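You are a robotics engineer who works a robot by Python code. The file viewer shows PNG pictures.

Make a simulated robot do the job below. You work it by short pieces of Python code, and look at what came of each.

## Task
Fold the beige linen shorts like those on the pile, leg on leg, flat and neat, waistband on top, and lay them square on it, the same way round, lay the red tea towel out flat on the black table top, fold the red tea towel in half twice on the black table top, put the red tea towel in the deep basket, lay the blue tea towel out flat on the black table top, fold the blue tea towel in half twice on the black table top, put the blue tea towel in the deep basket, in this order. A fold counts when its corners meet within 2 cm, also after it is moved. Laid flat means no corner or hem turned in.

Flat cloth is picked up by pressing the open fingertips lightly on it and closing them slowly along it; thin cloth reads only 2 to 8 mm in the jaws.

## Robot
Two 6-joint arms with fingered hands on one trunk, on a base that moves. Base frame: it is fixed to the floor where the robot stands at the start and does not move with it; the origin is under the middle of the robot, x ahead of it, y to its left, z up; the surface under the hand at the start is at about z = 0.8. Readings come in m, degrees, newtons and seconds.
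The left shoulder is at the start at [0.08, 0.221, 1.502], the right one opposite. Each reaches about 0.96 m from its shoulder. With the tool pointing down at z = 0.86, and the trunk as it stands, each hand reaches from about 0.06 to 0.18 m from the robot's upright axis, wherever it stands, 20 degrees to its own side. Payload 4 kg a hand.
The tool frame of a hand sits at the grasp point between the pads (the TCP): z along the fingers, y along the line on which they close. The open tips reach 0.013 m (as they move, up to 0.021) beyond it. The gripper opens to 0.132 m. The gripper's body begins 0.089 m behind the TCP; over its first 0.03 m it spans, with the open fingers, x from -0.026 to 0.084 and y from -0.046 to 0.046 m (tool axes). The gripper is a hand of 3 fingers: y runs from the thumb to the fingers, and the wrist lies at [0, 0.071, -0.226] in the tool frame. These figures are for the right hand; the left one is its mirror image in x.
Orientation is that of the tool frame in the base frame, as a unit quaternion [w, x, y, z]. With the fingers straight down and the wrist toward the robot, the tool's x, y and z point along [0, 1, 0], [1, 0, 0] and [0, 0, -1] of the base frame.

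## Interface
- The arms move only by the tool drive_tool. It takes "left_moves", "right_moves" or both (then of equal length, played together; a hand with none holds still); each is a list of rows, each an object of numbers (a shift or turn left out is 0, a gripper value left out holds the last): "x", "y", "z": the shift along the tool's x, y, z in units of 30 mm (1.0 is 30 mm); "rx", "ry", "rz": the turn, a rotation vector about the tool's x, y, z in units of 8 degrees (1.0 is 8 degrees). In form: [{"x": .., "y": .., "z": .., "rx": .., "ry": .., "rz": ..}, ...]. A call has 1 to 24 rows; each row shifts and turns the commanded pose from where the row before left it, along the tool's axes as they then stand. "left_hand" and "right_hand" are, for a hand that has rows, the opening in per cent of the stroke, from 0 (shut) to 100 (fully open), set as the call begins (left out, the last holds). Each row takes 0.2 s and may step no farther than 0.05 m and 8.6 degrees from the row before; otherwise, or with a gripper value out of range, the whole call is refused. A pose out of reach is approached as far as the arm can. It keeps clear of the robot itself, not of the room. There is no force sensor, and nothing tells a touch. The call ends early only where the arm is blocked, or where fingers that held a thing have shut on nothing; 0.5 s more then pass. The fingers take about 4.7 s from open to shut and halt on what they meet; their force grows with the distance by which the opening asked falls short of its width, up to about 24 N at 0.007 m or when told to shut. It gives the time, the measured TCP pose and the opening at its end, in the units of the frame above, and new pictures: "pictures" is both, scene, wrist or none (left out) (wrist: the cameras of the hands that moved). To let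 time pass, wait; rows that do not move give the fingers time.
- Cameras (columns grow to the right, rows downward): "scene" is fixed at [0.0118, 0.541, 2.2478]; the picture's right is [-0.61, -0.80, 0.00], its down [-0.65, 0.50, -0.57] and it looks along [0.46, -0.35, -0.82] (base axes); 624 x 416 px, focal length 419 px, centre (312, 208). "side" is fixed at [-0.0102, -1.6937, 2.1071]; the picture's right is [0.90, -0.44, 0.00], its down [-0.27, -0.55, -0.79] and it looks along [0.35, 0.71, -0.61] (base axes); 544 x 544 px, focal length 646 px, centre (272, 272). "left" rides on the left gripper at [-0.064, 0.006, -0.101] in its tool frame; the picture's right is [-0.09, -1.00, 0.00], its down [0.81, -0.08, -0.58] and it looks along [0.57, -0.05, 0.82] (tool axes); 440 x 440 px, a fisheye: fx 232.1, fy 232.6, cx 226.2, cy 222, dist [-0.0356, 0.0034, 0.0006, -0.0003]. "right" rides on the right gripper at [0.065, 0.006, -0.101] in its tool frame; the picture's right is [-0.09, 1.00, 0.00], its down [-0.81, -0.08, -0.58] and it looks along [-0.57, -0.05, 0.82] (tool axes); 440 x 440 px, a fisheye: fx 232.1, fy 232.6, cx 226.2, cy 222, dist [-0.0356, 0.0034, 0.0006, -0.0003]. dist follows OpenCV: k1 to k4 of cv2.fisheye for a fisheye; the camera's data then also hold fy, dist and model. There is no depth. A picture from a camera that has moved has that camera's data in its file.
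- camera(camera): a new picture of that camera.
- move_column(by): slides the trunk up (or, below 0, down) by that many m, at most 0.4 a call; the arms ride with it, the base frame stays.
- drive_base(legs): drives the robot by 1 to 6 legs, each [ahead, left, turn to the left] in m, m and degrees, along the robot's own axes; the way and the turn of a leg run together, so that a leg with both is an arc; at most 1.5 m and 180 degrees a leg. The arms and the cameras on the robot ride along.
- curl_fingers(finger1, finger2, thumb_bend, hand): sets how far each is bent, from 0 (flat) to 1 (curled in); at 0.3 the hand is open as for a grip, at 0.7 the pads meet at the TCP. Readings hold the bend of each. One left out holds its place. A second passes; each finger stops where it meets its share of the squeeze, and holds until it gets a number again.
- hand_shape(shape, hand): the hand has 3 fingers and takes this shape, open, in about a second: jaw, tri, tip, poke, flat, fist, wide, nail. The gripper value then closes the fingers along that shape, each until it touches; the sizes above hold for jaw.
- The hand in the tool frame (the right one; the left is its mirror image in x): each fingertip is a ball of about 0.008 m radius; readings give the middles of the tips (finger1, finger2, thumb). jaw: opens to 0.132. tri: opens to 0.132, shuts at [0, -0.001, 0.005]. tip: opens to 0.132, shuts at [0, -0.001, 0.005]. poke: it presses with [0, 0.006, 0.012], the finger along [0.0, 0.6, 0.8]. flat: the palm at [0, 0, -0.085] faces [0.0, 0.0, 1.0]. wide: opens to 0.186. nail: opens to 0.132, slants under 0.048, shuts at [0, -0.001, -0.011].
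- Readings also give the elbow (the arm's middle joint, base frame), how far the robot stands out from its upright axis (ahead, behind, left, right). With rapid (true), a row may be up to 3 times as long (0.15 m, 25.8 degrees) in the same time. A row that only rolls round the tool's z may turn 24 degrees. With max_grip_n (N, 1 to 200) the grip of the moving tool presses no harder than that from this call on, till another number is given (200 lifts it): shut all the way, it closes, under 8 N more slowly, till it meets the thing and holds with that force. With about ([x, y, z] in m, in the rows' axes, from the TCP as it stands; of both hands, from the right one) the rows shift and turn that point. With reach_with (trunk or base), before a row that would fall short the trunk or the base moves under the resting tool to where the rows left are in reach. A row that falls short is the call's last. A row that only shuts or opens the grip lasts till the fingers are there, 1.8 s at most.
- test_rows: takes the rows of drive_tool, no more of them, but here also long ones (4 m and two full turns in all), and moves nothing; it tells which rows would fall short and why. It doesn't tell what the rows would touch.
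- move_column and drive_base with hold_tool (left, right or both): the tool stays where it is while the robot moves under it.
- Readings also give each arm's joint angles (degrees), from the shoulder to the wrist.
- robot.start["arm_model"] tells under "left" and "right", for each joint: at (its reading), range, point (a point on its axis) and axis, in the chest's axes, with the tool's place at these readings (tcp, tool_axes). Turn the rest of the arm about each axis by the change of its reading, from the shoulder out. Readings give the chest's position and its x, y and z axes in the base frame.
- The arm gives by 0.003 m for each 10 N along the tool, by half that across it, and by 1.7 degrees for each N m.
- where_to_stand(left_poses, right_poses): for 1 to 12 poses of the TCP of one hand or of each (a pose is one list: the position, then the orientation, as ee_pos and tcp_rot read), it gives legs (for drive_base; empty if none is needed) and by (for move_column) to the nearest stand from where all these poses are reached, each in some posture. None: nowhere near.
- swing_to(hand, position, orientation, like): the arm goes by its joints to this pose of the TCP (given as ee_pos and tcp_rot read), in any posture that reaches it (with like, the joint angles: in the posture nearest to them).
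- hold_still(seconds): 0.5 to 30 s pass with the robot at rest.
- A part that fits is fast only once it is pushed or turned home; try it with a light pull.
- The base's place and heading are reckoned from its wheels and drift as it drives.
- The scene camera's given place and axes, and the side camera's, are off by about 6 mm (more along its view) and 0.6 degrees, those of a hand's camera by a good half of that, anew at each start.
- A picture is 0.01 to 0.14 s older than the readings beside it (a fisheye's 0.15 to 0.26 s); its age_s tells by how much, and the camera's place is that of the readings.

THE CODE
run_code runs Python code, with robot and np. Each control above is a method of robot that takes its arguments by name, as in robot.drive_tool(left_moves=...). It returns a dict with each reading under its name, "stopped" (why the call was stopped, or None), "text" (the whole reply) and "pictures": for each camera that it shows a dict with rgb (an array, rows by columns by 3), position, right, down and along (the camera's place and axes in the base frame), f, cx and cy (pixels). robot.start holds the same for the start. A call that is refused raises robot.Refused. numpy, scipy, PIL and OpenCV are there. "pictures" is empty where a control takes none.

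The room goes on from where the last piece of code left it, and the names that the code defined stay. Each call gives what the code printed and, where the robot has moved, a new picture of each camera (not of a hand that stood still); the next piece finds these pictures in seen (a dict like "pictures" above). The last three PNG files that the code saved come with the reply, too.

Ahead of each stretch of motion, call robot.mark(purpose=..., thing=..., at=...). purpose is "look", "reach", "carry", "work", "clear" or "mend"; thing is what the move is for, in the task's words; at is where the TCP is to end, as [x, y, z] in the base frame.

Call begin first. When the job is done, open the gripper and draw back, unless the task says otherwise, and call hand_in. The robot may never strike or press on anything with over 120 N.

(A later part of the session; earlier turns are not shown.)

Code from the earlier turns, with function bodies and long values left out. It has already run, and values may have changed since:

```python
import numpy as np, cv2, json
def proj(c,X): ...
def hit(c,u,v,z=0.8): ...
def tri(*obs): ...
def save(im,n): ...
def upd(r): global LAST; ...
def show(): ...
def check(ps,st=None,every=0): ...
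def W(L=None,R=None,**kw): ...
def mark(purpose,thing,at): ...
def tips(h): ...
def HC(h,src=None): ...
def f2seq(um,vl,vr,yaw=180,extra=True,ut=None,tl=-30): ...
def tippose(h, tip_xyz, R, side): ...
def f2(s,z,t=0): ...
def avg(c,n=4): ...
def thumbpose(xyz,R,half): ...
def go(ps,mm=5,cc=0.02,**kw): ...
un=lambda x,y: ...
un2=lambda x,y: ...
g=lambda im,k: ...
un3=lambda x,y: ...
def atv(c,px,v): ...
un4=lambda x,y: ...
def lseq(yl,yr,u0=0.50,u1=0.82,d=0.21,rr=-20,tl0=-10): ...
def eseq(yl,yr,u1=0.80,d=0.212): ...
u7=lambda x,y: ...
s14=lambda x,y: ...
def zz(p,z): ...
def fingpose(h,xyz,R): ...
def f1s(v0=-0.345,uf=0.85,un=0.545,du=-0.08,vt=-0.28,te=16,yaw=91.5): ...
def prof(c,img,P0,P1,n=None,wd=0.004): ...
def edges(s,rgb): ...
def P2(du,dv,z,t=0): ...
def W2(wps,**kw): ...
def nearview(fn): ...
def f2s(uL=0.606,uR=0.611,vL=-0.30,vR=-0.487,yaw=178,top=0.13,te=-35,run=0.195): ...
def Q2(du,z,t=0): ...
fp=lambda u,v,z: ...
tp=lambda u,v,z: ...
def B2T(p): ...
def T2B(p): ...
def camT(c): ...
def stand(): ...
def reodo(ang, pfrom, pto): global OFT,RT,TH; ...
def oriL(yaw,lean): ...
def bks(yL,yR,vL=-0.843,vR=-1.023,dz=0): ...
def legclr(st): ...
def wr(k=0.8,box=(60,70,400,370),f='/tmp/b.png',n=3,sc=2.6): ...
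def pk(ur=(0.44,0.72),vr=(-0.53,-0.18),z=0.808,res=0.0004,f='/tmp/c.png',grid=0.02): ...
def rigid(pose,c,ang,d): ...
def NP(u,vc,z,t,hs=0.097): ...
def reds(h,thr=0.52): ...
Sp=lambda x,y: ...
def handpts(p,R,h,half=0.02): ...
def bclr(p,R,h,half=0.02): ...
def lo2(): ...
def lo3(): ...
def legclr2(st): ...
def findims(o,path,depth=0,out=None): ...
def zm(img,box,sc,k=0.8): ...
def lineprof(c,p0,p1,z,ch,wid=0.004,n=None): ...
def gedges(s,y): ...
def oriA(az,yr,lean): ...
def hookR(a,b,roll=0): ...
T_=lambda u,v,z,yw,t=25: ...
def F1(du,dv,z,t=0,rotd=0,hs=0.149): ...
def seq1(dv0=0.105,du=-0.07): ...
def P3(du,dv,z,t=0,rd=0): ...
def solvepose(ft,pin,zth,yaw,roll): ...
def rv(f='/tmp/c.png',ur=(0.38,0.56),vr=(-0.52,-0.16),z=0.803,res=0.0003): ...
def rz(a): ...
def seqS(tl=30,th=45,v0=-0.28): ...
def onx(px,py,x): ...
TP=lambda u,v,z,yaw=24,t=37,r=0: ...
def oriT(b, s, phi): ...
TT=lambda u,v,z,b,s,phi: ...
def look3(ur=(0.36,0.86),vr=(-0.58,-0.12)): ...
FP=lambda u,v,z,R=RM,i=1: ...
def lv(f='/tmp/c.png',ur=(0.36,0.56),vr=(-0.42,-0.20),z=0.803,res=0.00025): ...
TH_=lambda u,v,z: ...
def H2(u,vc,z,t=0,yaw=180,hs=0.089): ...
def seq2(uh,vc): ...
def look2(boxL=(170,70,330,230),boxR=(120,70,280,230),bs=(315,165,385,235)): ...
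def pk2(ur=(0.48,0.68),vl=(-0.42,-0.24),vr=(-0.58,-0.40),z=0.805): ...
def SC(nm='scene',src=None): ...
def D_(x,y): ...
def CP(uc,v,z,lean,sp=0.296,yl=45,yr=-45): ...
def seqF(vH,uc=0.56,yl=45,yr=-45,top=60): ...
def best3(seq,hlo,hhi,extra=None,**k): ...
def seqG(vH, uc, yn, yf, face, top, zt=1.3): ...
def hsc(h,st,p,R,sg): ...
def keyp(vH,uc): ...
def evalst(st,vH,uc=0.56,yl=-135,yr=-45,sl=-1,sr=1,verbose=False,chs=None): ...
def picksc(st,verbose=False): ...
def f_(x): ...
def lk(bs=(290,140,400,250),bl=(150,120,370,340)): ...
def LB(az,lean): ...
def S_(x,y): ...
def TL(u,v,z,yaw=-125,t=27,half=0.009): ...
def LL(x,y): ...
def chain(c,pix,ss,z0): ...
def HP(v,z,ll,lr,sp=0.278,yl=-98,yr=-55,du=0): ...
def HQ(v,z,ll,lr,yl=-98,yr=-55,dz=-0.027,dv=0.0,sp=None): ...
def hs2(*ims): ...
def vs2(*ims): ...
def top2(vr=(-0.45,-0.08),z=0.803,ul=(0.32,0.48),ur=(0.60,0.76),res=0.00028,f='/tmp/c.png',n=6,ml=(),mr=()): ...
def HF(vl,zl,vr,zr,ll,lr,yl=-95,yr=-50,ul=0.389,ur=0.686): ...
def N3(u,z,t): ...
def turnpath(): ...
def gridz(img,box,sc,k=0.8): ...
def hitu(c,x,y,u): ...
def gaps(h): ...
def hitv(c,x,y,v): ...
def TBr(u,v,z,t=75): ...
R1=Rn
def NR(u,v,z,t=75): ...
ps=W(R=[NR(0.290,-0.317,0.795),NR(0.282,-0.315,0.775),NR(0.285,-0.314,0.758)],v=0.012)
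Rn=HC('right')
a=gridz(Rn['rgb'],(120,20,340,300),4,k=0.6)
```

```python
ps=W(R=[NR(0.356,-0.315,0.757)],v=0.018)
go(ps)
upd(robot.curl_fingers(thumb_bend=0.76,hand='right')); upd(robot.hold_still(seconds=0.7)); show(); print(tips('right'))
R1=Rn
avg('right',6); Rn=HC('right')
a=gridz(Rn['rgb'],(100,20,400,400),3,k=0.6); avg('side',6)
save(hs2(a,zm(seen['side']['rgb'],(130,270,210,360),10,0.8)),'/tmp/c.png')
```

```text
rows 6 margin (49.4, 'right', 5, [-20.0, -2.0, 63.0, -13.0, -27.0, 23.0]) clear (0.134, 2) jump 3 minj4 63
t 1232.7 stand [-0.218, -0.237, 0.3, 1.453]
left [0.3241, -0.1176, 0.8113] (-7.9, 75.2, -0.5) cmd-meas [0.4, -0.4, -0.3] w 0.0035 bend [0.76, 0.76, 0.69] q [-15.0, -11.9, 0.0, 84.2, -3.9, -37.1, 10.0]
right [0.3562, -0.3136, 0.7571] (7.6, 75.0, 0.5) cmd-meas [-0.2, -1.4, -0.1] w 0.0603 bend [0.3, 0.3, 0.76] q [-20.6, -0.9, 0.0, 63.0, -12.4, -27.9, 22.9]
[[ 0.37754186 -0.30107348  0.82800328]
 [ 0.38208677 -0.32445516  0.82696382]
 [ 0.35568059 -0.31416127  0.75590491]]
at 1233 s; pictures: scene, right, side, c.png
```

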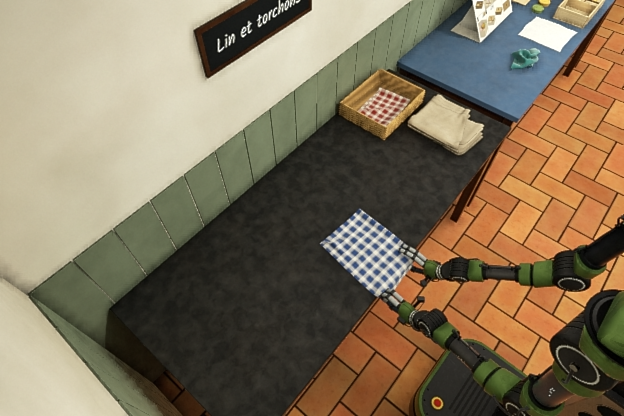

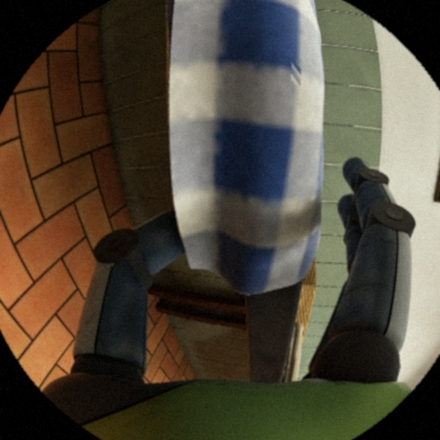

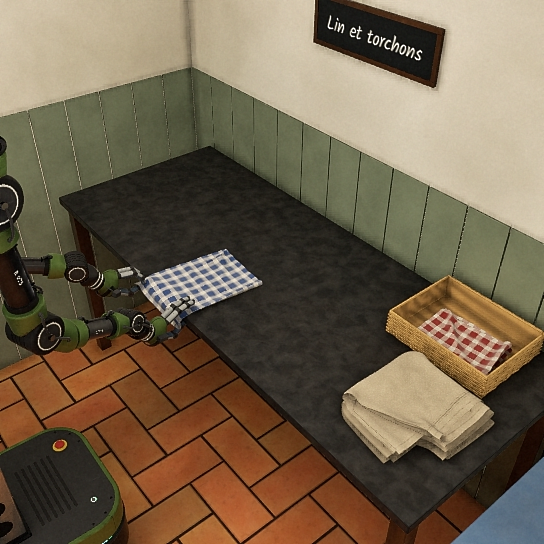

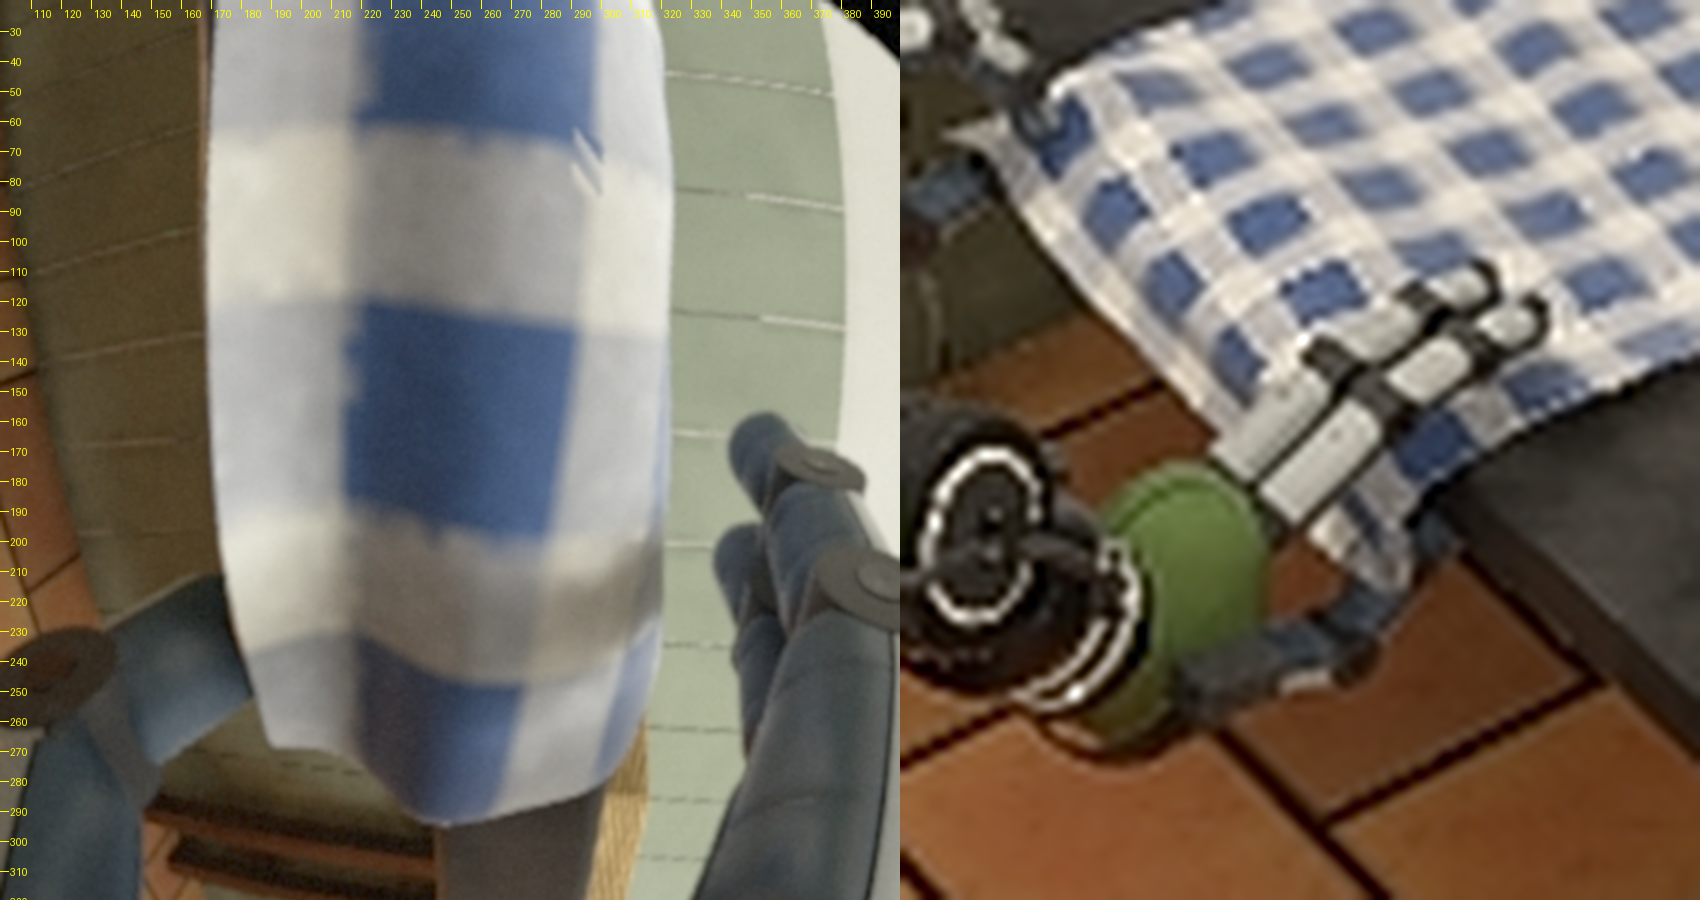

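```python
for nm,a,b in [('corner',(220,202.5),(189,268)),('b1lo',(240,204),(216,271)),('b1hi',(271,212),(264,292)),('b2lo',(295,214),(297,279)),('S6 edge',(226,178),(179,238)),('S6 lo',(242.5,174),(217,230)),('S6 hi',(277,181),(275,247)),('S5 edge',(224,150),(173,196)),('S5 lo',(244,149),(214,188)),('S5 hi',(280.5,155),(282,200)),('S5a edge',(225,115),(169.5,124)),('S5a lo',(249,113),(218,120))]:
    print(nm,tri((R1,*a),(Rn,*b)))
avg('left',6); Ln=HC('left'); avg('scene',6)
save(hs2(gridz(Ln['rgb'],(180,0,440,260),3.5,k=0.6),zm(seen['scene']['rgb'],(370,230,445,310),11,0.8)),'/tmp/c.png')
print(proj(Ln,tips('right')[2]))
```

```text
corner (array([ 0.32446662, -0.33109451,  0.74518362]), [0.0032, 0.0032])
b1lo (array([ 0.32400742, -0.33099053,  0.75926149]), [0.0024, 0.0024])
b1hi (array([ 0.31290032, -0.33009179,  0.78203173]), [0.0023, 0.0023])
b2lo (array([ 0.33320157, -0.34051387,  0.796201  ]), [0.0009, 0.0009])
S6 edge (array([ 0.31421273, -0.30876654,  0.75240575]), [0.0009, 0.0009])
S6 lo (array([ 0.32333334, -0.3093648 ,  0.76258449]), [0.0025, 0.0025])
S6 hi (array([ 0.31324413, -0.30947593,  0.78573109]), [0.0021, 0.0021])
S5 edge (array([ 0.31401784, -0.29144479,  0.75326768]), [0.0017, 0.0017])
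S5 lo (array([ 0.3256065 , -0.29314136,  0.76343307]), [0.0018, 0.0018])
S5 hi (array([ 0.31457892, -0.29372934,  0.78783517]), [0.0018, 0.0018])
S5a edge (array([ 0.32215175, -0.26903703,  0.75260843]), [0.0002, 0.0002])
S5a lo (array([ 0.33664377, -0.2696789 ,  0.76519488]), [0.0008, 0.0008])
[307.31025454 -39.43963921]
at 1233 s; pictures: c.png
```

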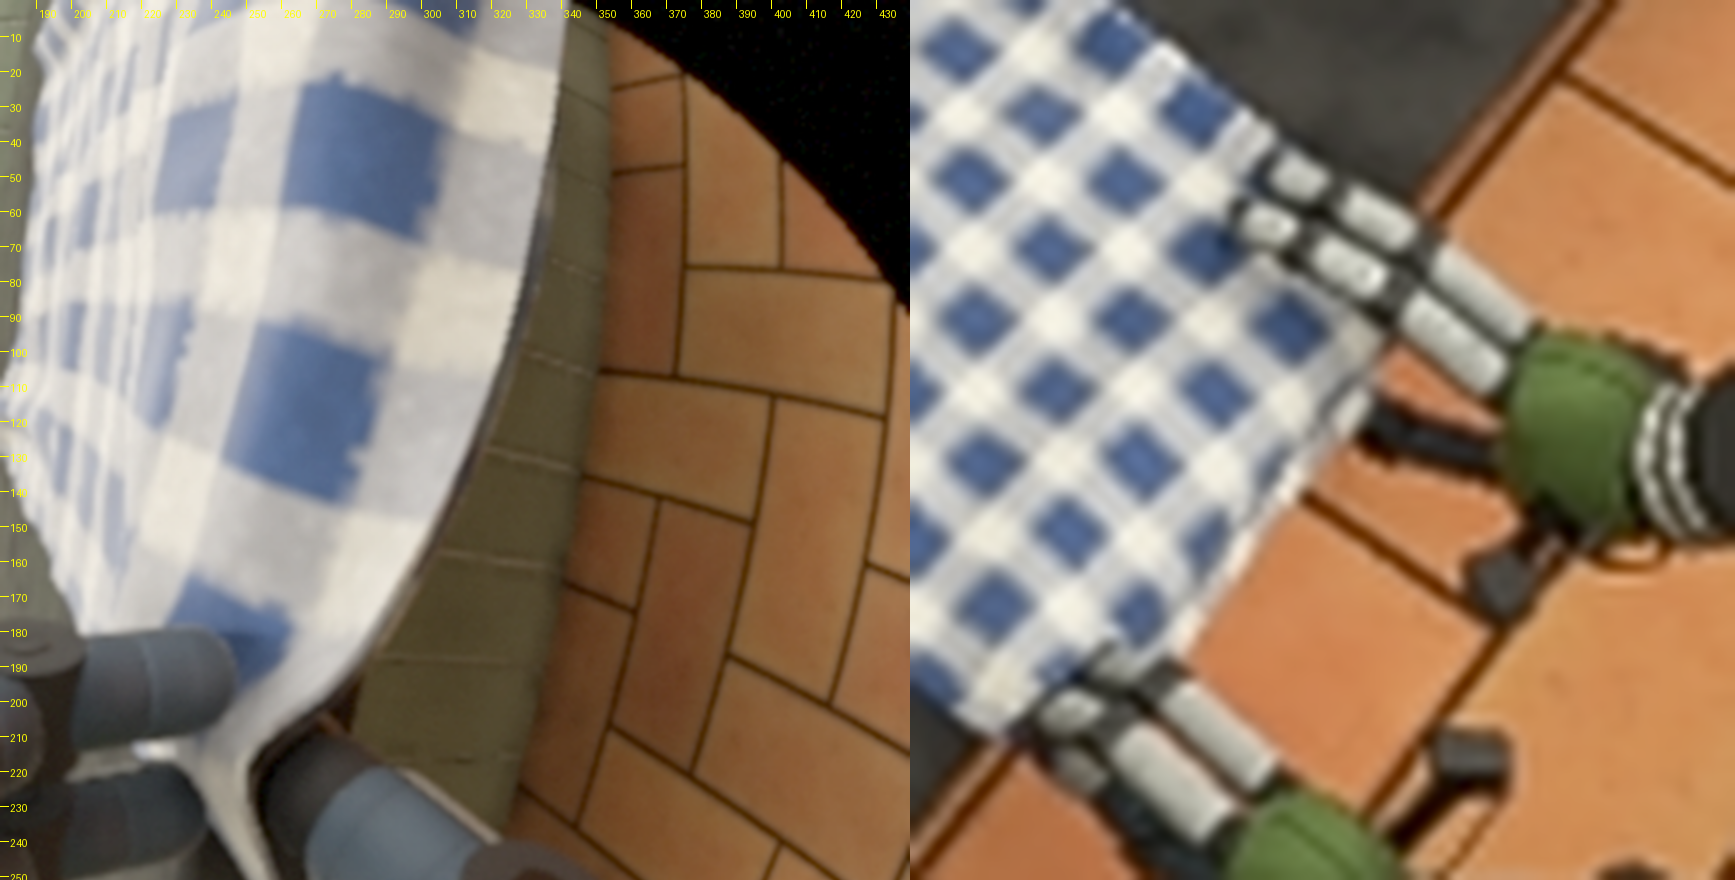

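```python
ps=W(R=[NR(0.343,-0.316,0.760),NR(0.330,-0.317,0.762),NR(0.322,-0.318,0.770),NR(0.316,-0.319,0.781),NR(0.312,-0.320,0.793)],v=0.007)
go(ps); show(); print(tips('right'))
R1=Rn
avg('right',6); Rn=HC('right')
a=gridz(Rn['rgb'],(100,20,340,320),3.7,k=0.6); avg('side',6)
save(hs2(a,zm(seen['side']['rgb'],(130,270,210,360),10,0.8)),'/tmp/c.png')
```

```text
rows 11 margin (50.2, 'right', 0, [-21.0, -2.0, 64.0, -13.0, -27.0, 24.0]) clear (0.133, 7) jump 2 minj4 64
t 1235.2 stand [-0.218, -0.237, 0.3, 1.453]
left [0.3242, -0.1177, 0.8113] (-7.9, 75.2, -0.5) cmd-meas [0.3, -0.3, -0.3] w 0.0035 bend [0.76, 0.76, 0.69] q [-15.0, -11.9, 0.0, 84.1, -3.9, -37.1, 10.0]
right [0.313, -0.3187, 0.7932] (7.7, 75.0, 0.6) cmd-meas [-1.0, -1.3, -0.2] w 0.0595 bend [0.3, 0.3, 0.76] q [-22.8, -10.5, 0.0, 79.6, -12.2, -35.2, 23.7]
[[ 0.33422503 -0.30618477  0.86414097]
 [ 0.33878857 -0.32956185  0.8630798 ]
 [ 0.31277158 -0.31818982  0.79295496]]
at 1235 s; pictures: scene, right, side, c.png
```

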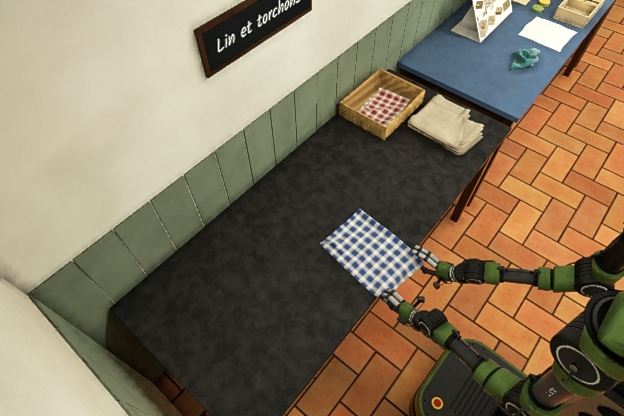

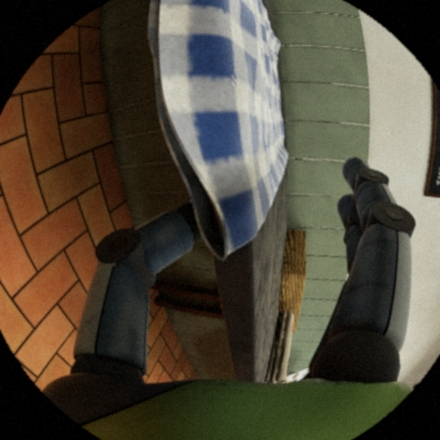

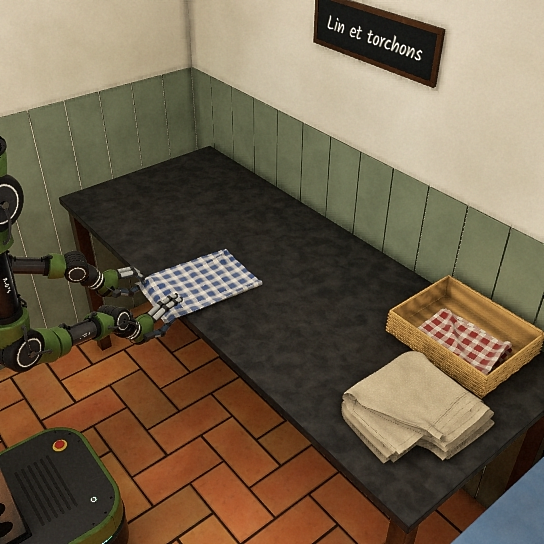

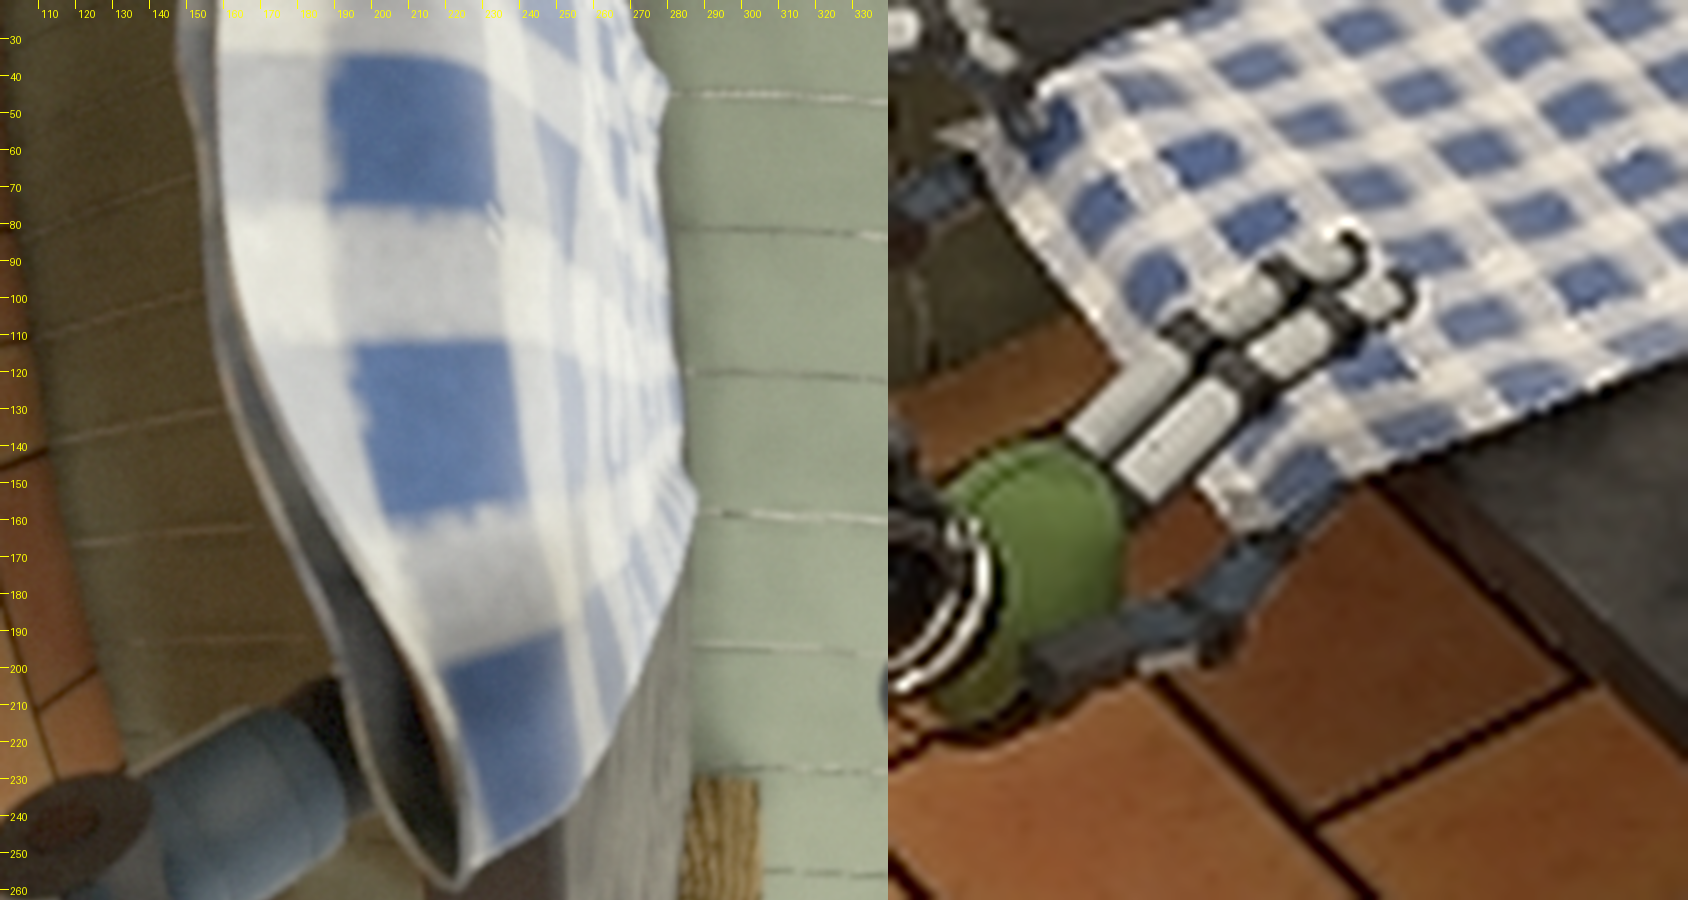

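```python
upd(robot.curl_fingers(finger1=0.76,finger2=0.76,hand='right')); upd(robot.hold_still(seconds=1.6)); show(); print(tips('right'),gaps('right'))
avg('right',6); Rn=HC('right')
a=gridz(Rn['rgb'],(100,20,340,320),3.7,k=0.6); avg('side',6)
save(hs2(a,zm(seen['side']['rgb'],(130,270,210,360),10,0.8)),'/tmp/c.png')
```

```text
t 1238.3 stand [-0.218, -0.237, 0.3, 1.453]
left [0.3242, -0.1177, 0.8113] (-7.9, 75.1, -0.5) cmd-meas [0.3, -0.3, -0.3] w 0.0035 bend [0.76, 0.76, 0.69] q [-15.0, -11.9, 0.0, 84.1, -3.9, -37.1, 10.0]
right [0.313, -0.3186, 0.7932] (7.6, 75.0, 0.5) cmd-meas [-1.0, -1.4, -0.2] w 0.0024 bend [0.69, 0.7, 0.76] q [-22.8, -10.5, 0.0, 79.6, -12.3, -35.2, 23.7]
[[ 0.31824781 -0.30576141  0.80152829]
 [ 0.32188093 -0.32986085  0.80021777]
 [ 0.31360296 -0.31850469  0.79076193]] [0.0173 0.0169]
at 1239 s; pictures: scene, right, side, c.png
```

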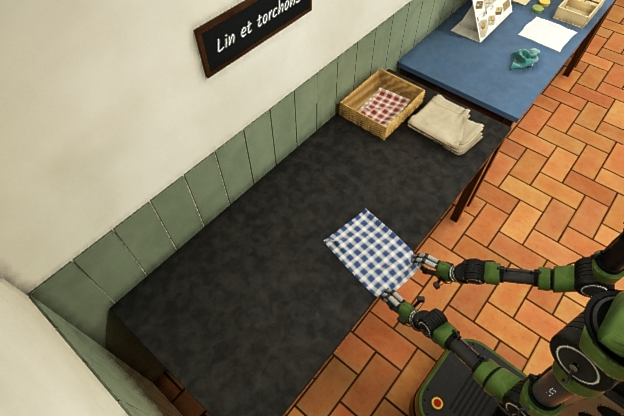

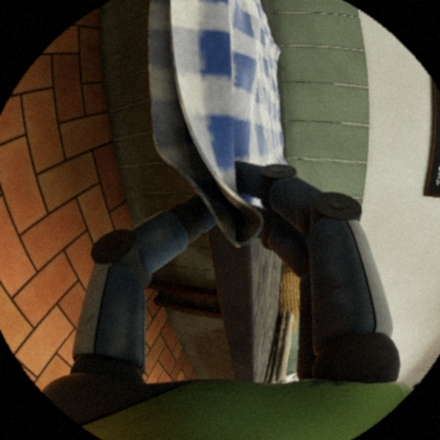

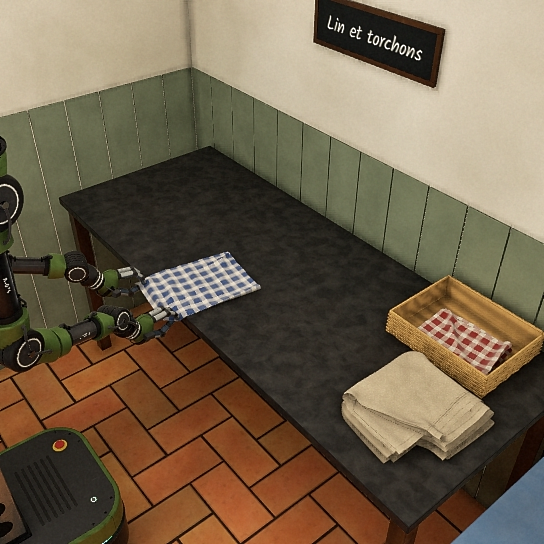

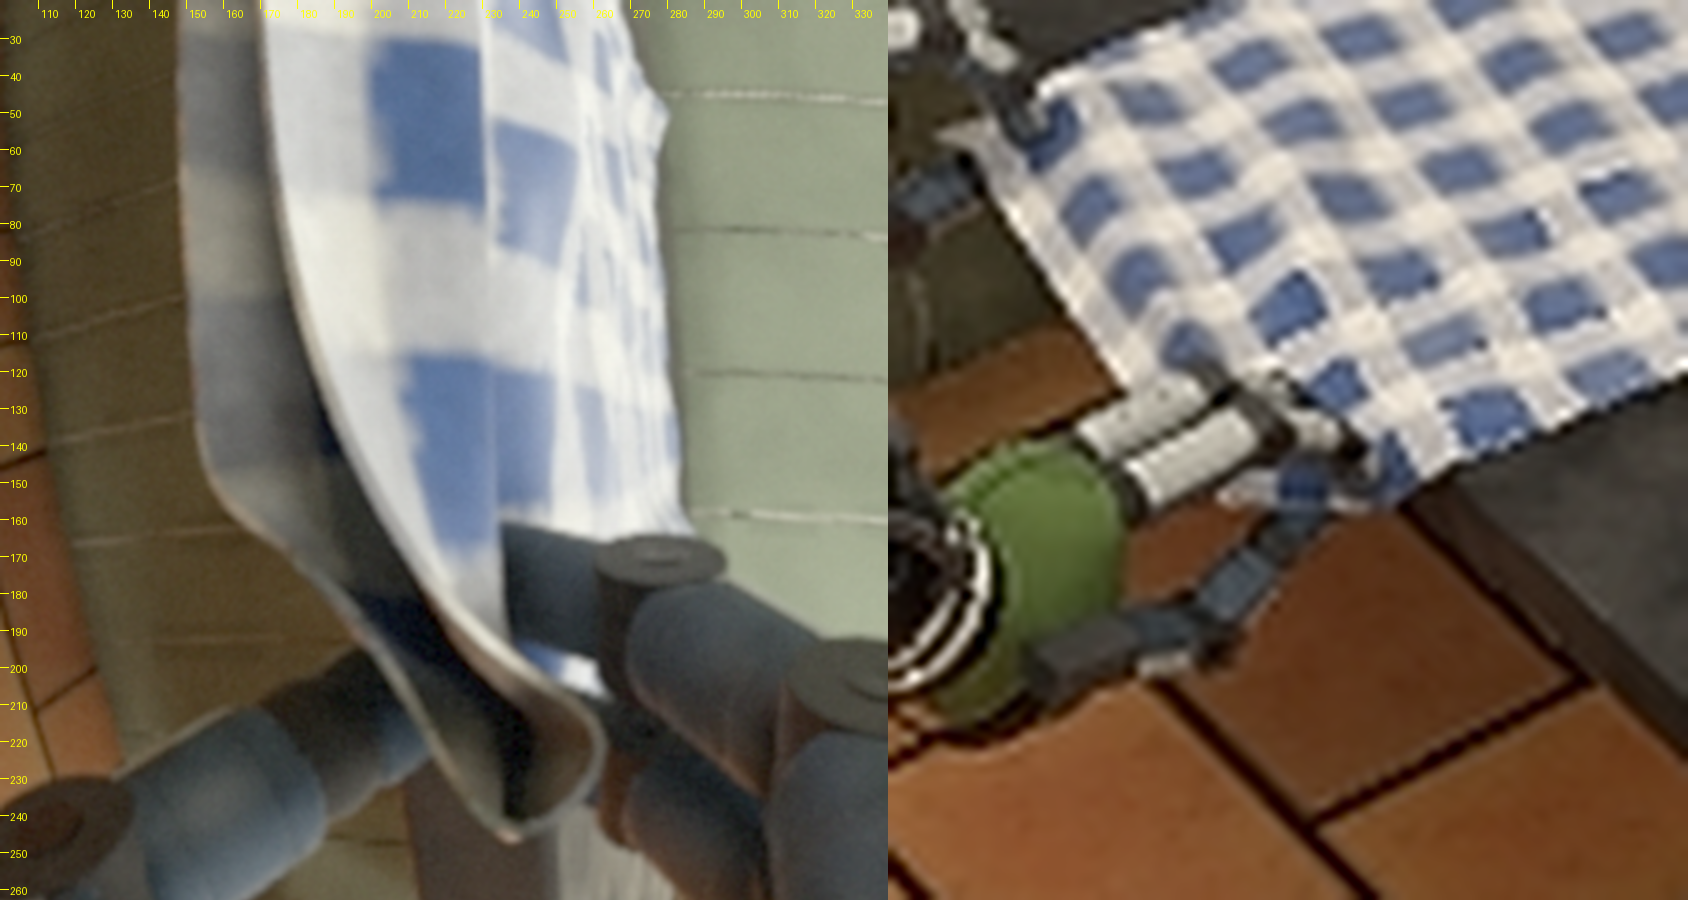

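```python
upd(robot.curl_fingers(thumb_bend=0.705,hand='right')); upd(robot.hold_still(seconds=0.5)); show(); print(tips('right'),gaps('right'),gaps('left'))
avg('right',6); Rn=HC('right')
a=gridz(Rn['rgb'],(100,20,340,320),3.7,k=0.6); avg('side',6)
save(hs2(a,zm(seen['side']['rgb'],(130,240,275,340),6.5,0.8)),'/tmp/c.png')
```

```text
t 1240.0 stand [-0.218, -0.237, 0.3, 1.453]
left [0.3242, -0.1177, 0.8113] (-7.9, 75.1, -0.5) cmd-meas [0.3, -0.3, -0.3] w 0.0034 bend [0.76, 0.76, 0.69] q [-15.0, -11.9, 0.0, 84.1, -3.9, -37.1, 10.0]
right [0.3129, -0.3187, 0.7932] (7.6, 75.0, 0.5) cmd-meas [-0.9, -1.3, -0.2] w 0.003 bend [0.74, 0.74, 0.69] q [-22.8, -10.5, 0.0, 79.6, -12.2, -35.2, 23.7]
[[ 0.31184985 -0.30686509  0.79515292]
 [ 0.31363791 -0.33039163  0.79351449]
 [ 0.31484532 -0.31794373  0.78065634]] [0.0185 0.0179] [0.0196 0.0202]
at 1240 s; pictures: scene, side, c.png
```

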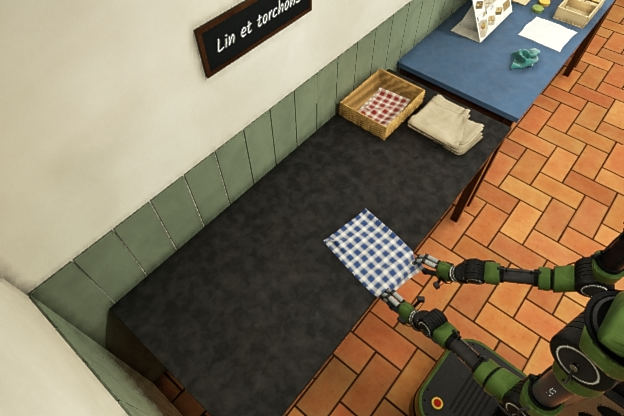

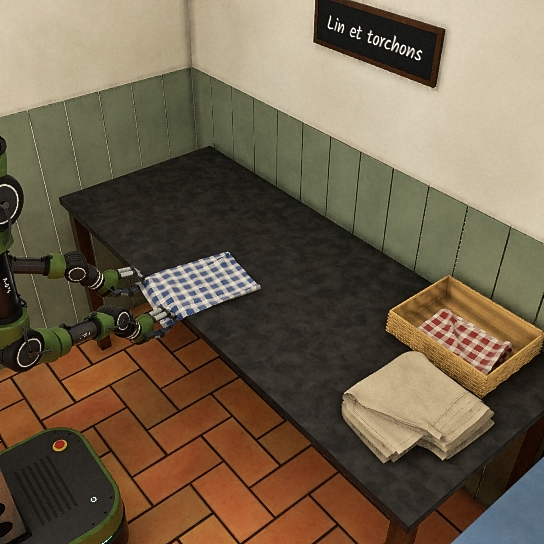

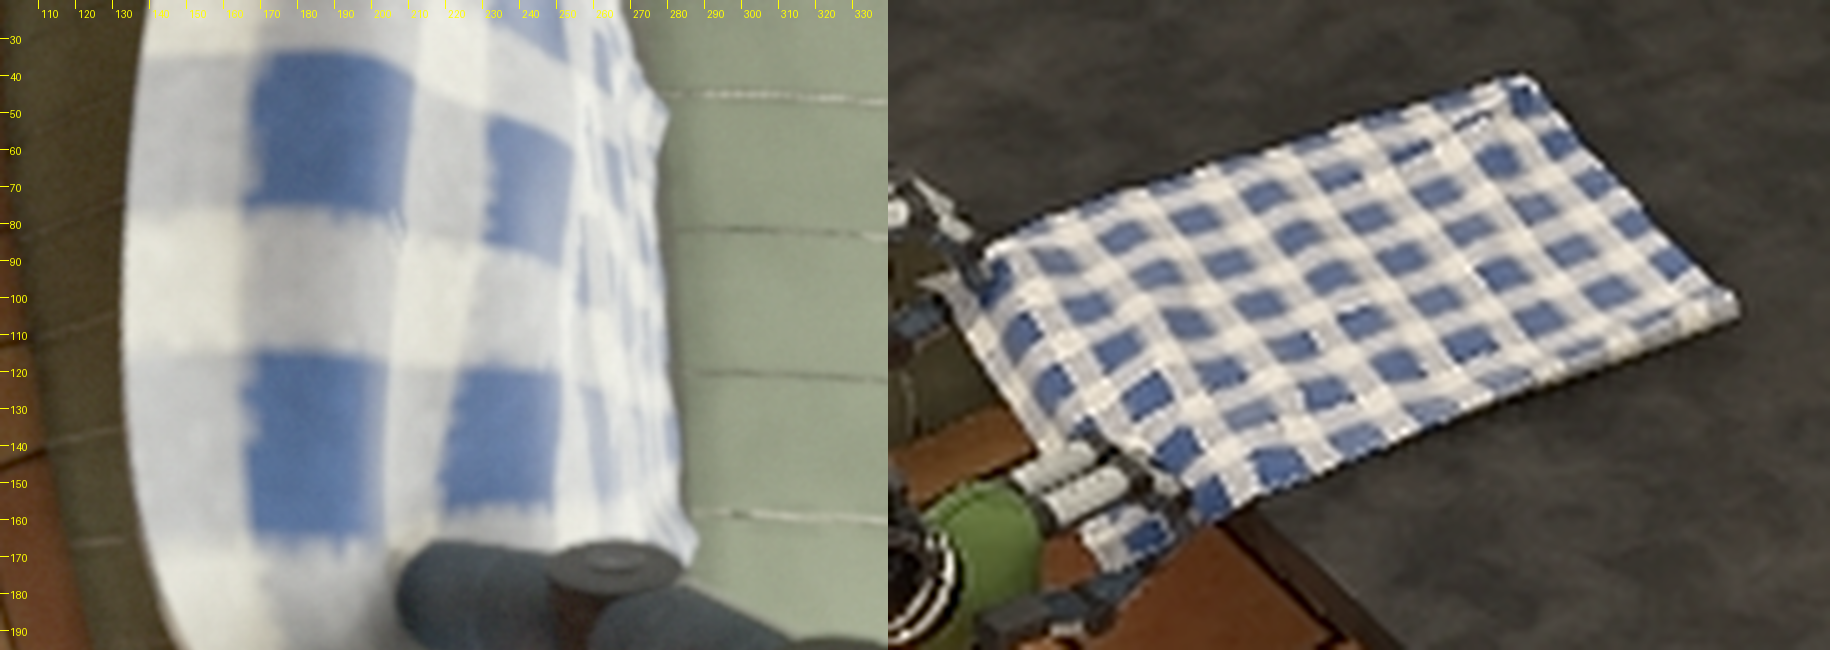

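```python
VC=-0.2185; H3=0.1005
def N4(u,z,t,du=0.0,dz=-0.018,dv=0.0,hs=None):
    hs=H3 if hs is None else hs
    a=NP(u,VC+dv,z,t,hs)[0]; b=NP(u+du,VC+dv,z+dz,t,hs)[1]
    return (a,b)
mark('work','second fold of the blue tea towel: lift the near edge',[0.34,-0.118,1.16])
ps=W2([N4(0.323,0.85,75,-0.006,-0.014),N4(0.335,0.95,72,0.002,-0.017),N4(0.34,1.08,72),N4(0.34,1.155,72)],v=0.022)
print(check(ps))
go(ps); upd(robot.hold_still(seconds=0.8)); show(); print(gaps('left'),gaps('right'))
avg('side',6); avg('scene',6)
save(hs2(zm(seen['side']['rgb'],(110,160,250,340),5.5,0.8),zm(seen['scene']['rgb'],(340,190,480,330),7,0.8)),'/tmp/c.png')
```

```text
rows 18 margin (10.2, 'left', 17, [-14.0, -2.0, 137.0, -1.0, -102.0, 6.0]) clear (0.132, 17) jump 5 minj4 83
(10.2, 0.132, np.float64(4.638434460635153))
rows 18 margin (10.2, 'left', 17, [-14.0, -2.0, 137.0, -1.0, -102.0, 6.0]) clear (0.132, 17) jump 5 minj4 83
t 1245.2 stand [-0.218, -0.237, 0.3, 1.453]
left [0.3394, -0.1173, 1.1553] (-7.8, 72.3, -0.8) cmd-meas [0.6, -0.7, -0.3] w 0.0035 bend [0.76, 0.76, 0.69] q [-13.8, -1.9, 0.0, 136.9, -1.1, -102.6, 6.2]
right [0.3398, -0.3173, 1.1374] (7.6, 72.1, 0.8) cmd-meas [0.2, -1.7, -0.4] w 0.003 bend [0.74, 0.75, 0.69] q [-20.5, -2.1, 0.0, 133.5, -4.8, -99.4, 11.5]
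[0.0196 0.0202] [0.0183 0.0179]
at 1247 s; pictures: scene, right, left, side, c.png
```

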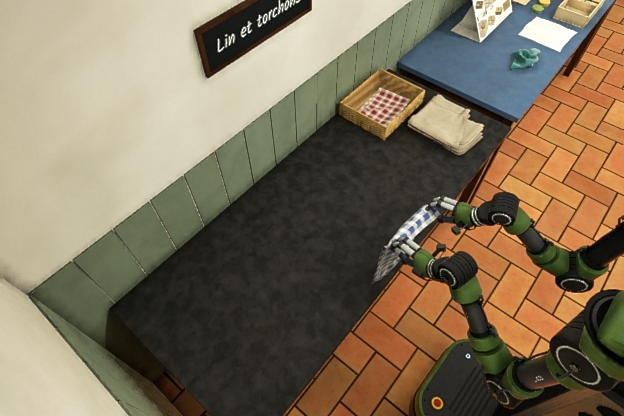

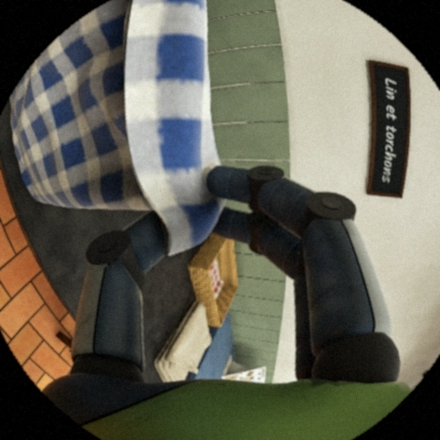

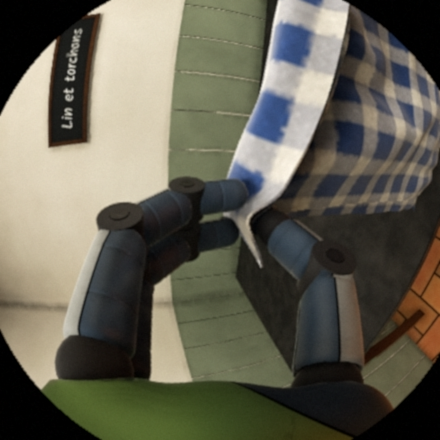

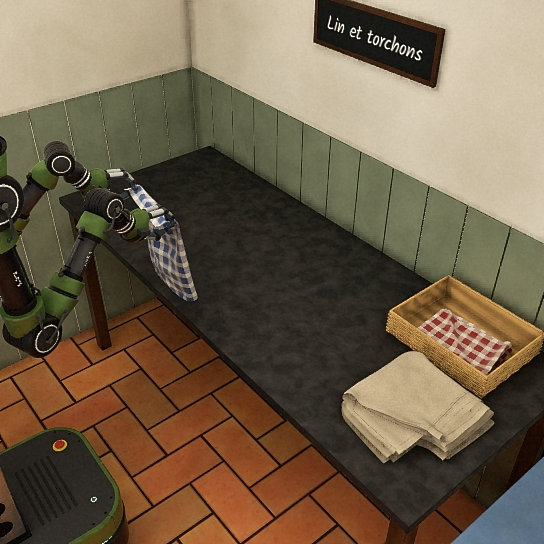

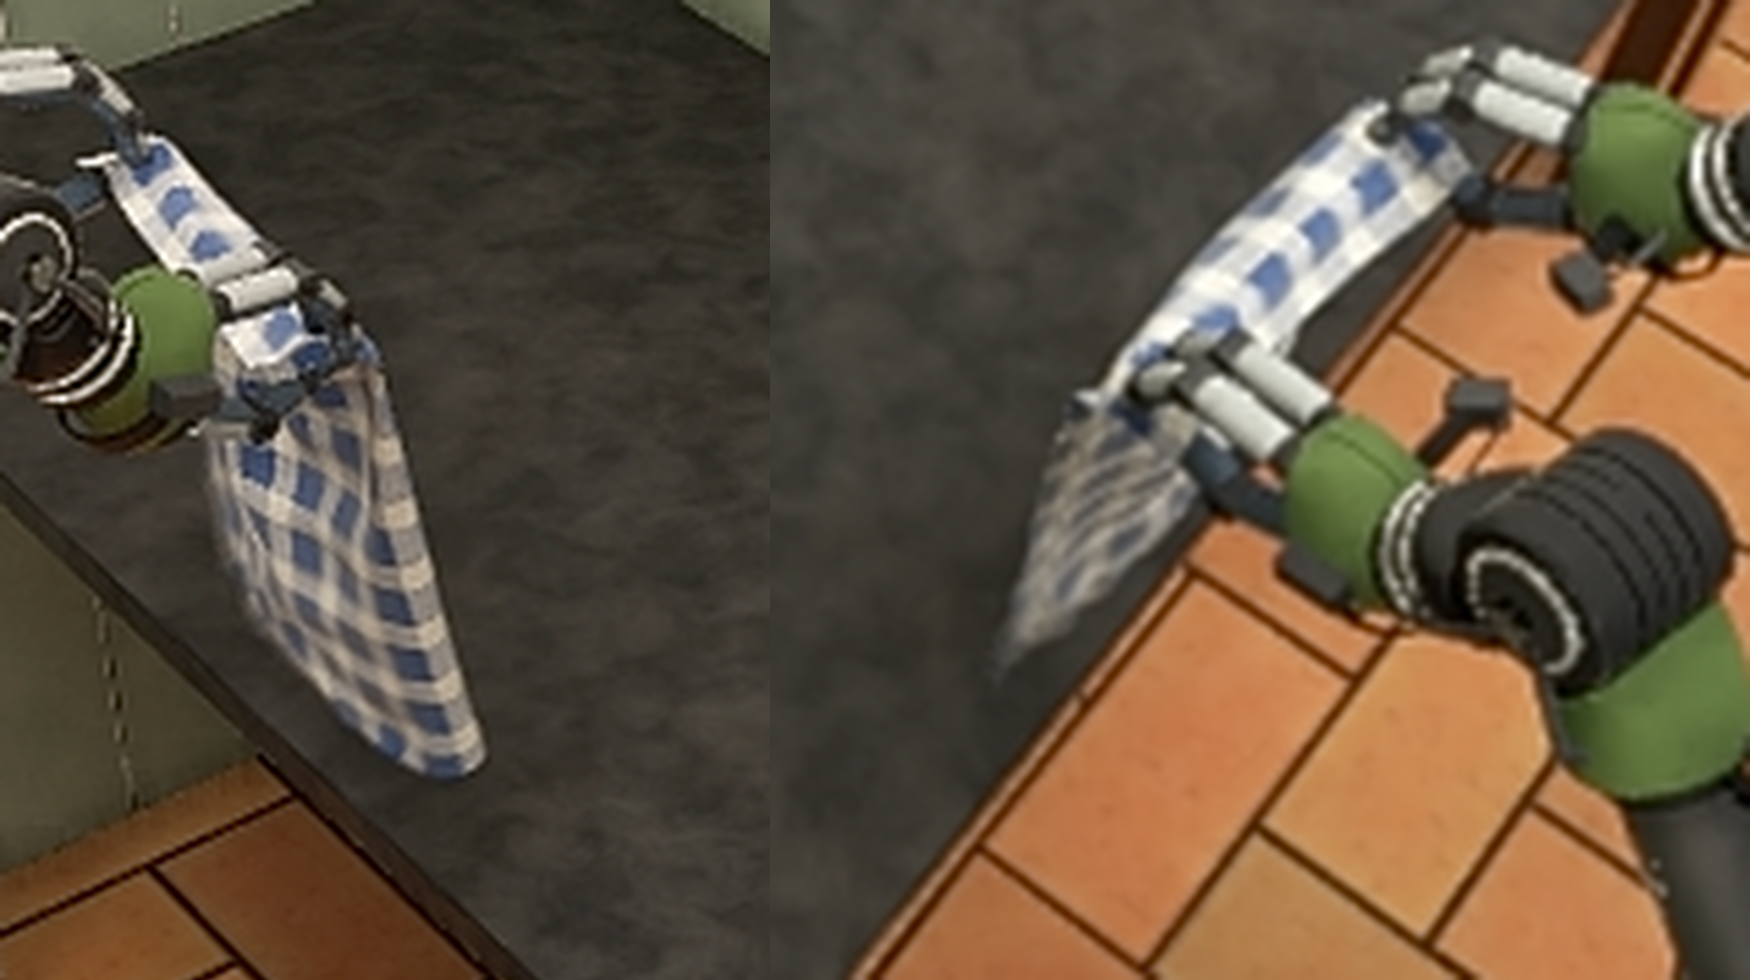

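```python
for c in ('side','scene','left','right'): avg(c,6)
a=gridz(seen['side']['rgb'],(135,220,215,315),9,k=0.7); b=gridz(seen['scene']['rgb'],(360,215,425,295),10,k=0.7)
save(hs2(a,b),'/tmp/c.png')
a=gridz(seen['left']['rgb'],(280,0,440,240),4,k=0.6); b=gridz(seen['right']['rgb'],(0,0,160,240),4,k=0.6)
save(hs2(a,b),'/tmp/b.png')
```

```text
at 1247 s; pictures: c.png, b.png
```

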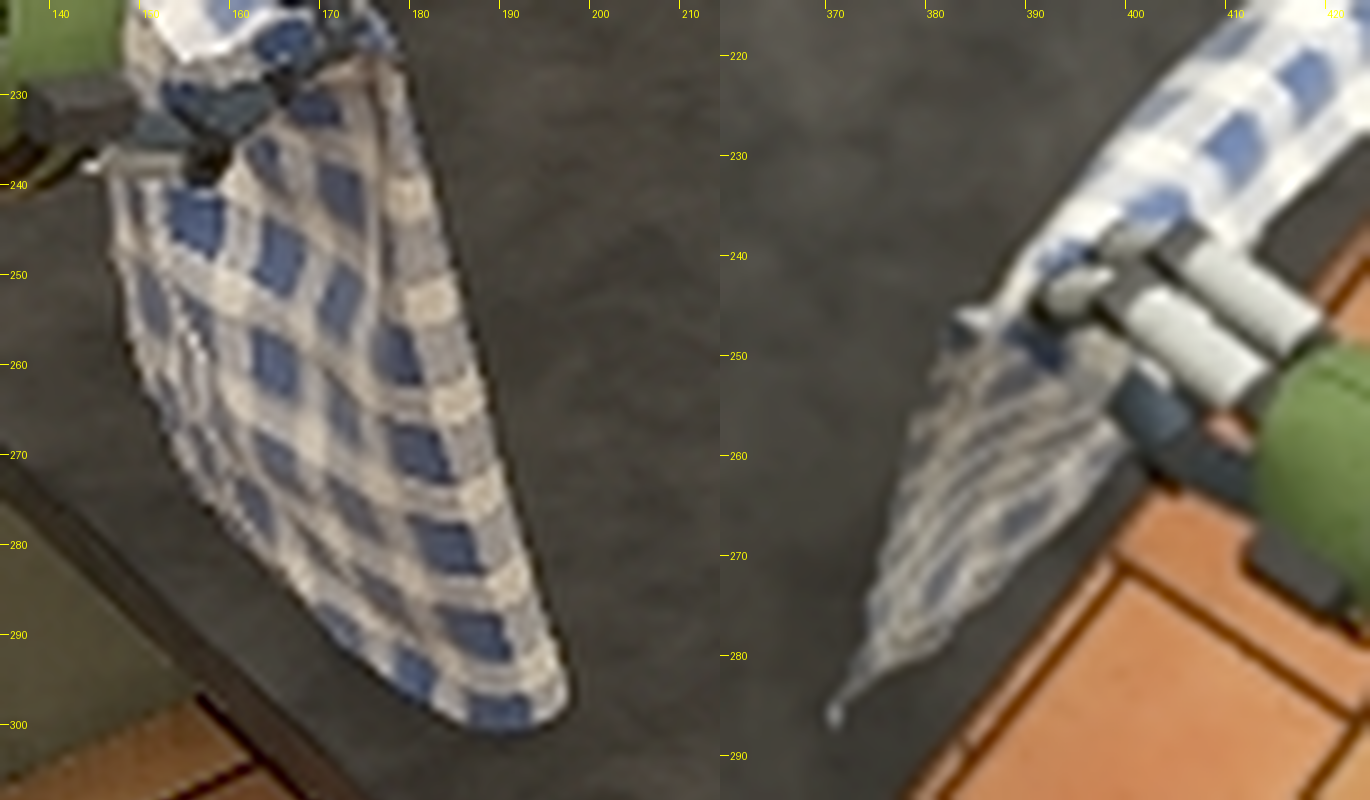

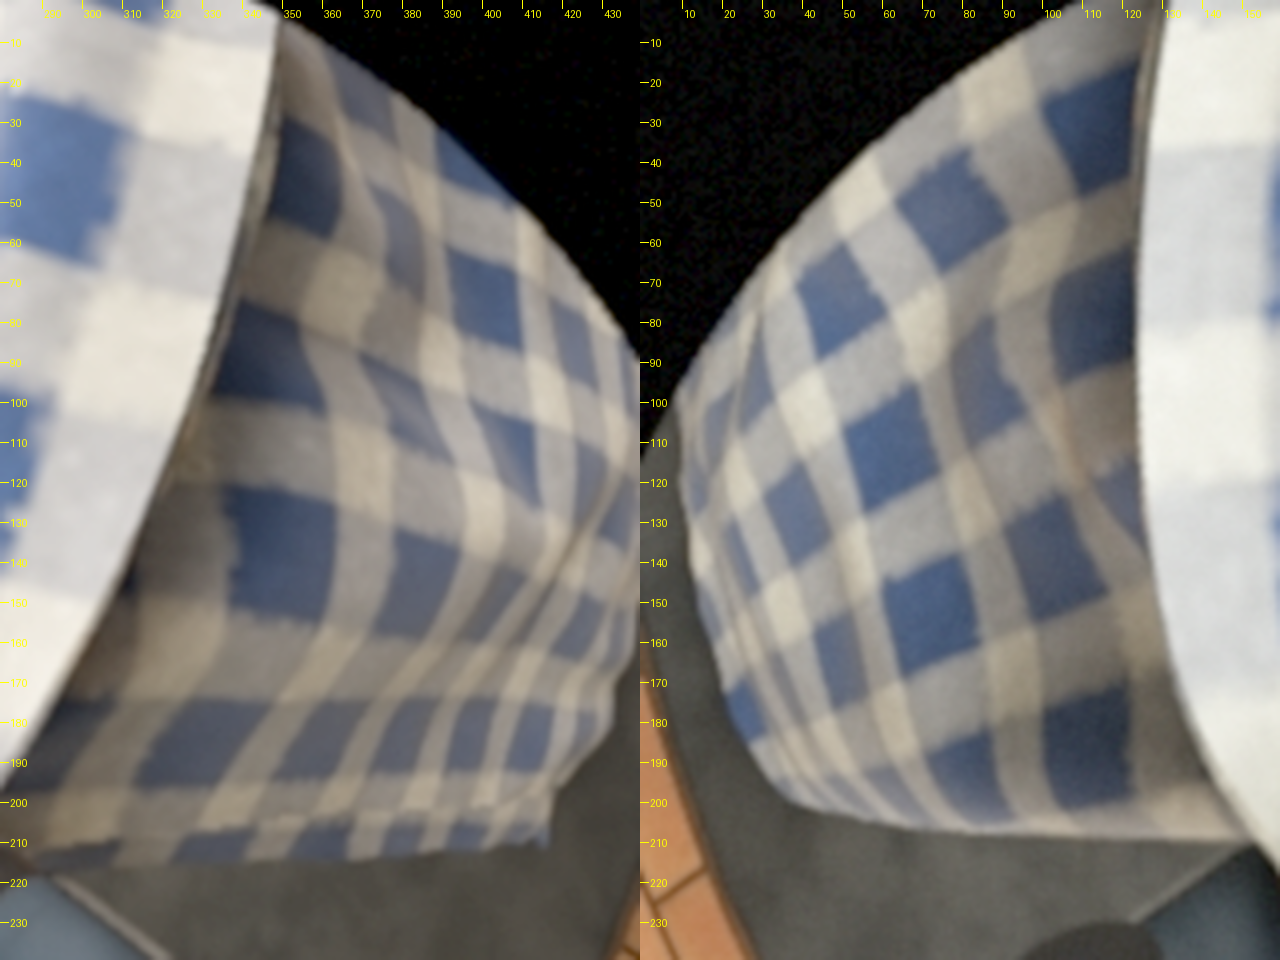

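```python
Sd=SC('side'); Sc=SC('scene'); Ln=HC('left'); Rn=HC('right')
print('hem corner',tri((Sc,371,287),(Ln,416,210)))
print('crease corner',tri((Sd,197,298),(Rn,38,200)))
print('crease S6 in',tri((Sd,185,299),(Rn,27,184)))
print('S5',tri((Sd,180,297),(Rn,21,174)))
for z in (0.83,0.84,0.85):
    print(z,[np.round(hit(Sd,x,y,z)[:2],3).tolist() for x,y in [(197,298),(188,301),(180,297),(172,291),(163,282),(155,272)]])
    print(z,[np.round(hit(Ln,x,y,z)[:2],3).tolist() for x,y in [(416,210),(418,198),(432,180),(438,160)]])
```

```text
hem corner (array([ 0.36987583, -0.0932351 ,  0.84438161]), [0.0036, 0.0036])
crease corner (array([ 0.37818812, -0.33385802,  0.84530201]), [0.0116, 0.0116])
crease S6 in (array([ 0.36205026, -0.30382963,  0.83688107]), [0.0029, 0.0029])
S5 (array([ 0.35582446, -0.28634415,  0.83728105]), [0.0023, 0.0023])
0.83 [[0.401, -0.315], [0.371, -0.31], [0.363, -0.278], [0.359, -0.238], [0.361, -0.181], [0.368, -0.12]]
0.83 [[0.371, -0.089], [0.375, -0.108], [0.359, -0.144], [0.358, -0.176]]
0.84 [[0.395, -0.326], [0.365, -0.32], [0.357, -0.289], [0.353, -0.249], [0.355, -0.193], [0.362, -0.132]]
0.84 [[0.368, -0.092], [0.371, -0.11], [0.356, -0.145], [0.354, -0.176]]
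0.85 [[0.389, -0.336], [0.36, -0.331], [0.351, -0.3], [0.347, -0.26], [0.349, -0.204], [0.356, -0.144]]
0.85 [[0.364, -0.094], [0.367, -0.111], [0.353, -0.145], [0.351, -0.176]]
at 1247 s; pictures: none, as the robot has not moved
```

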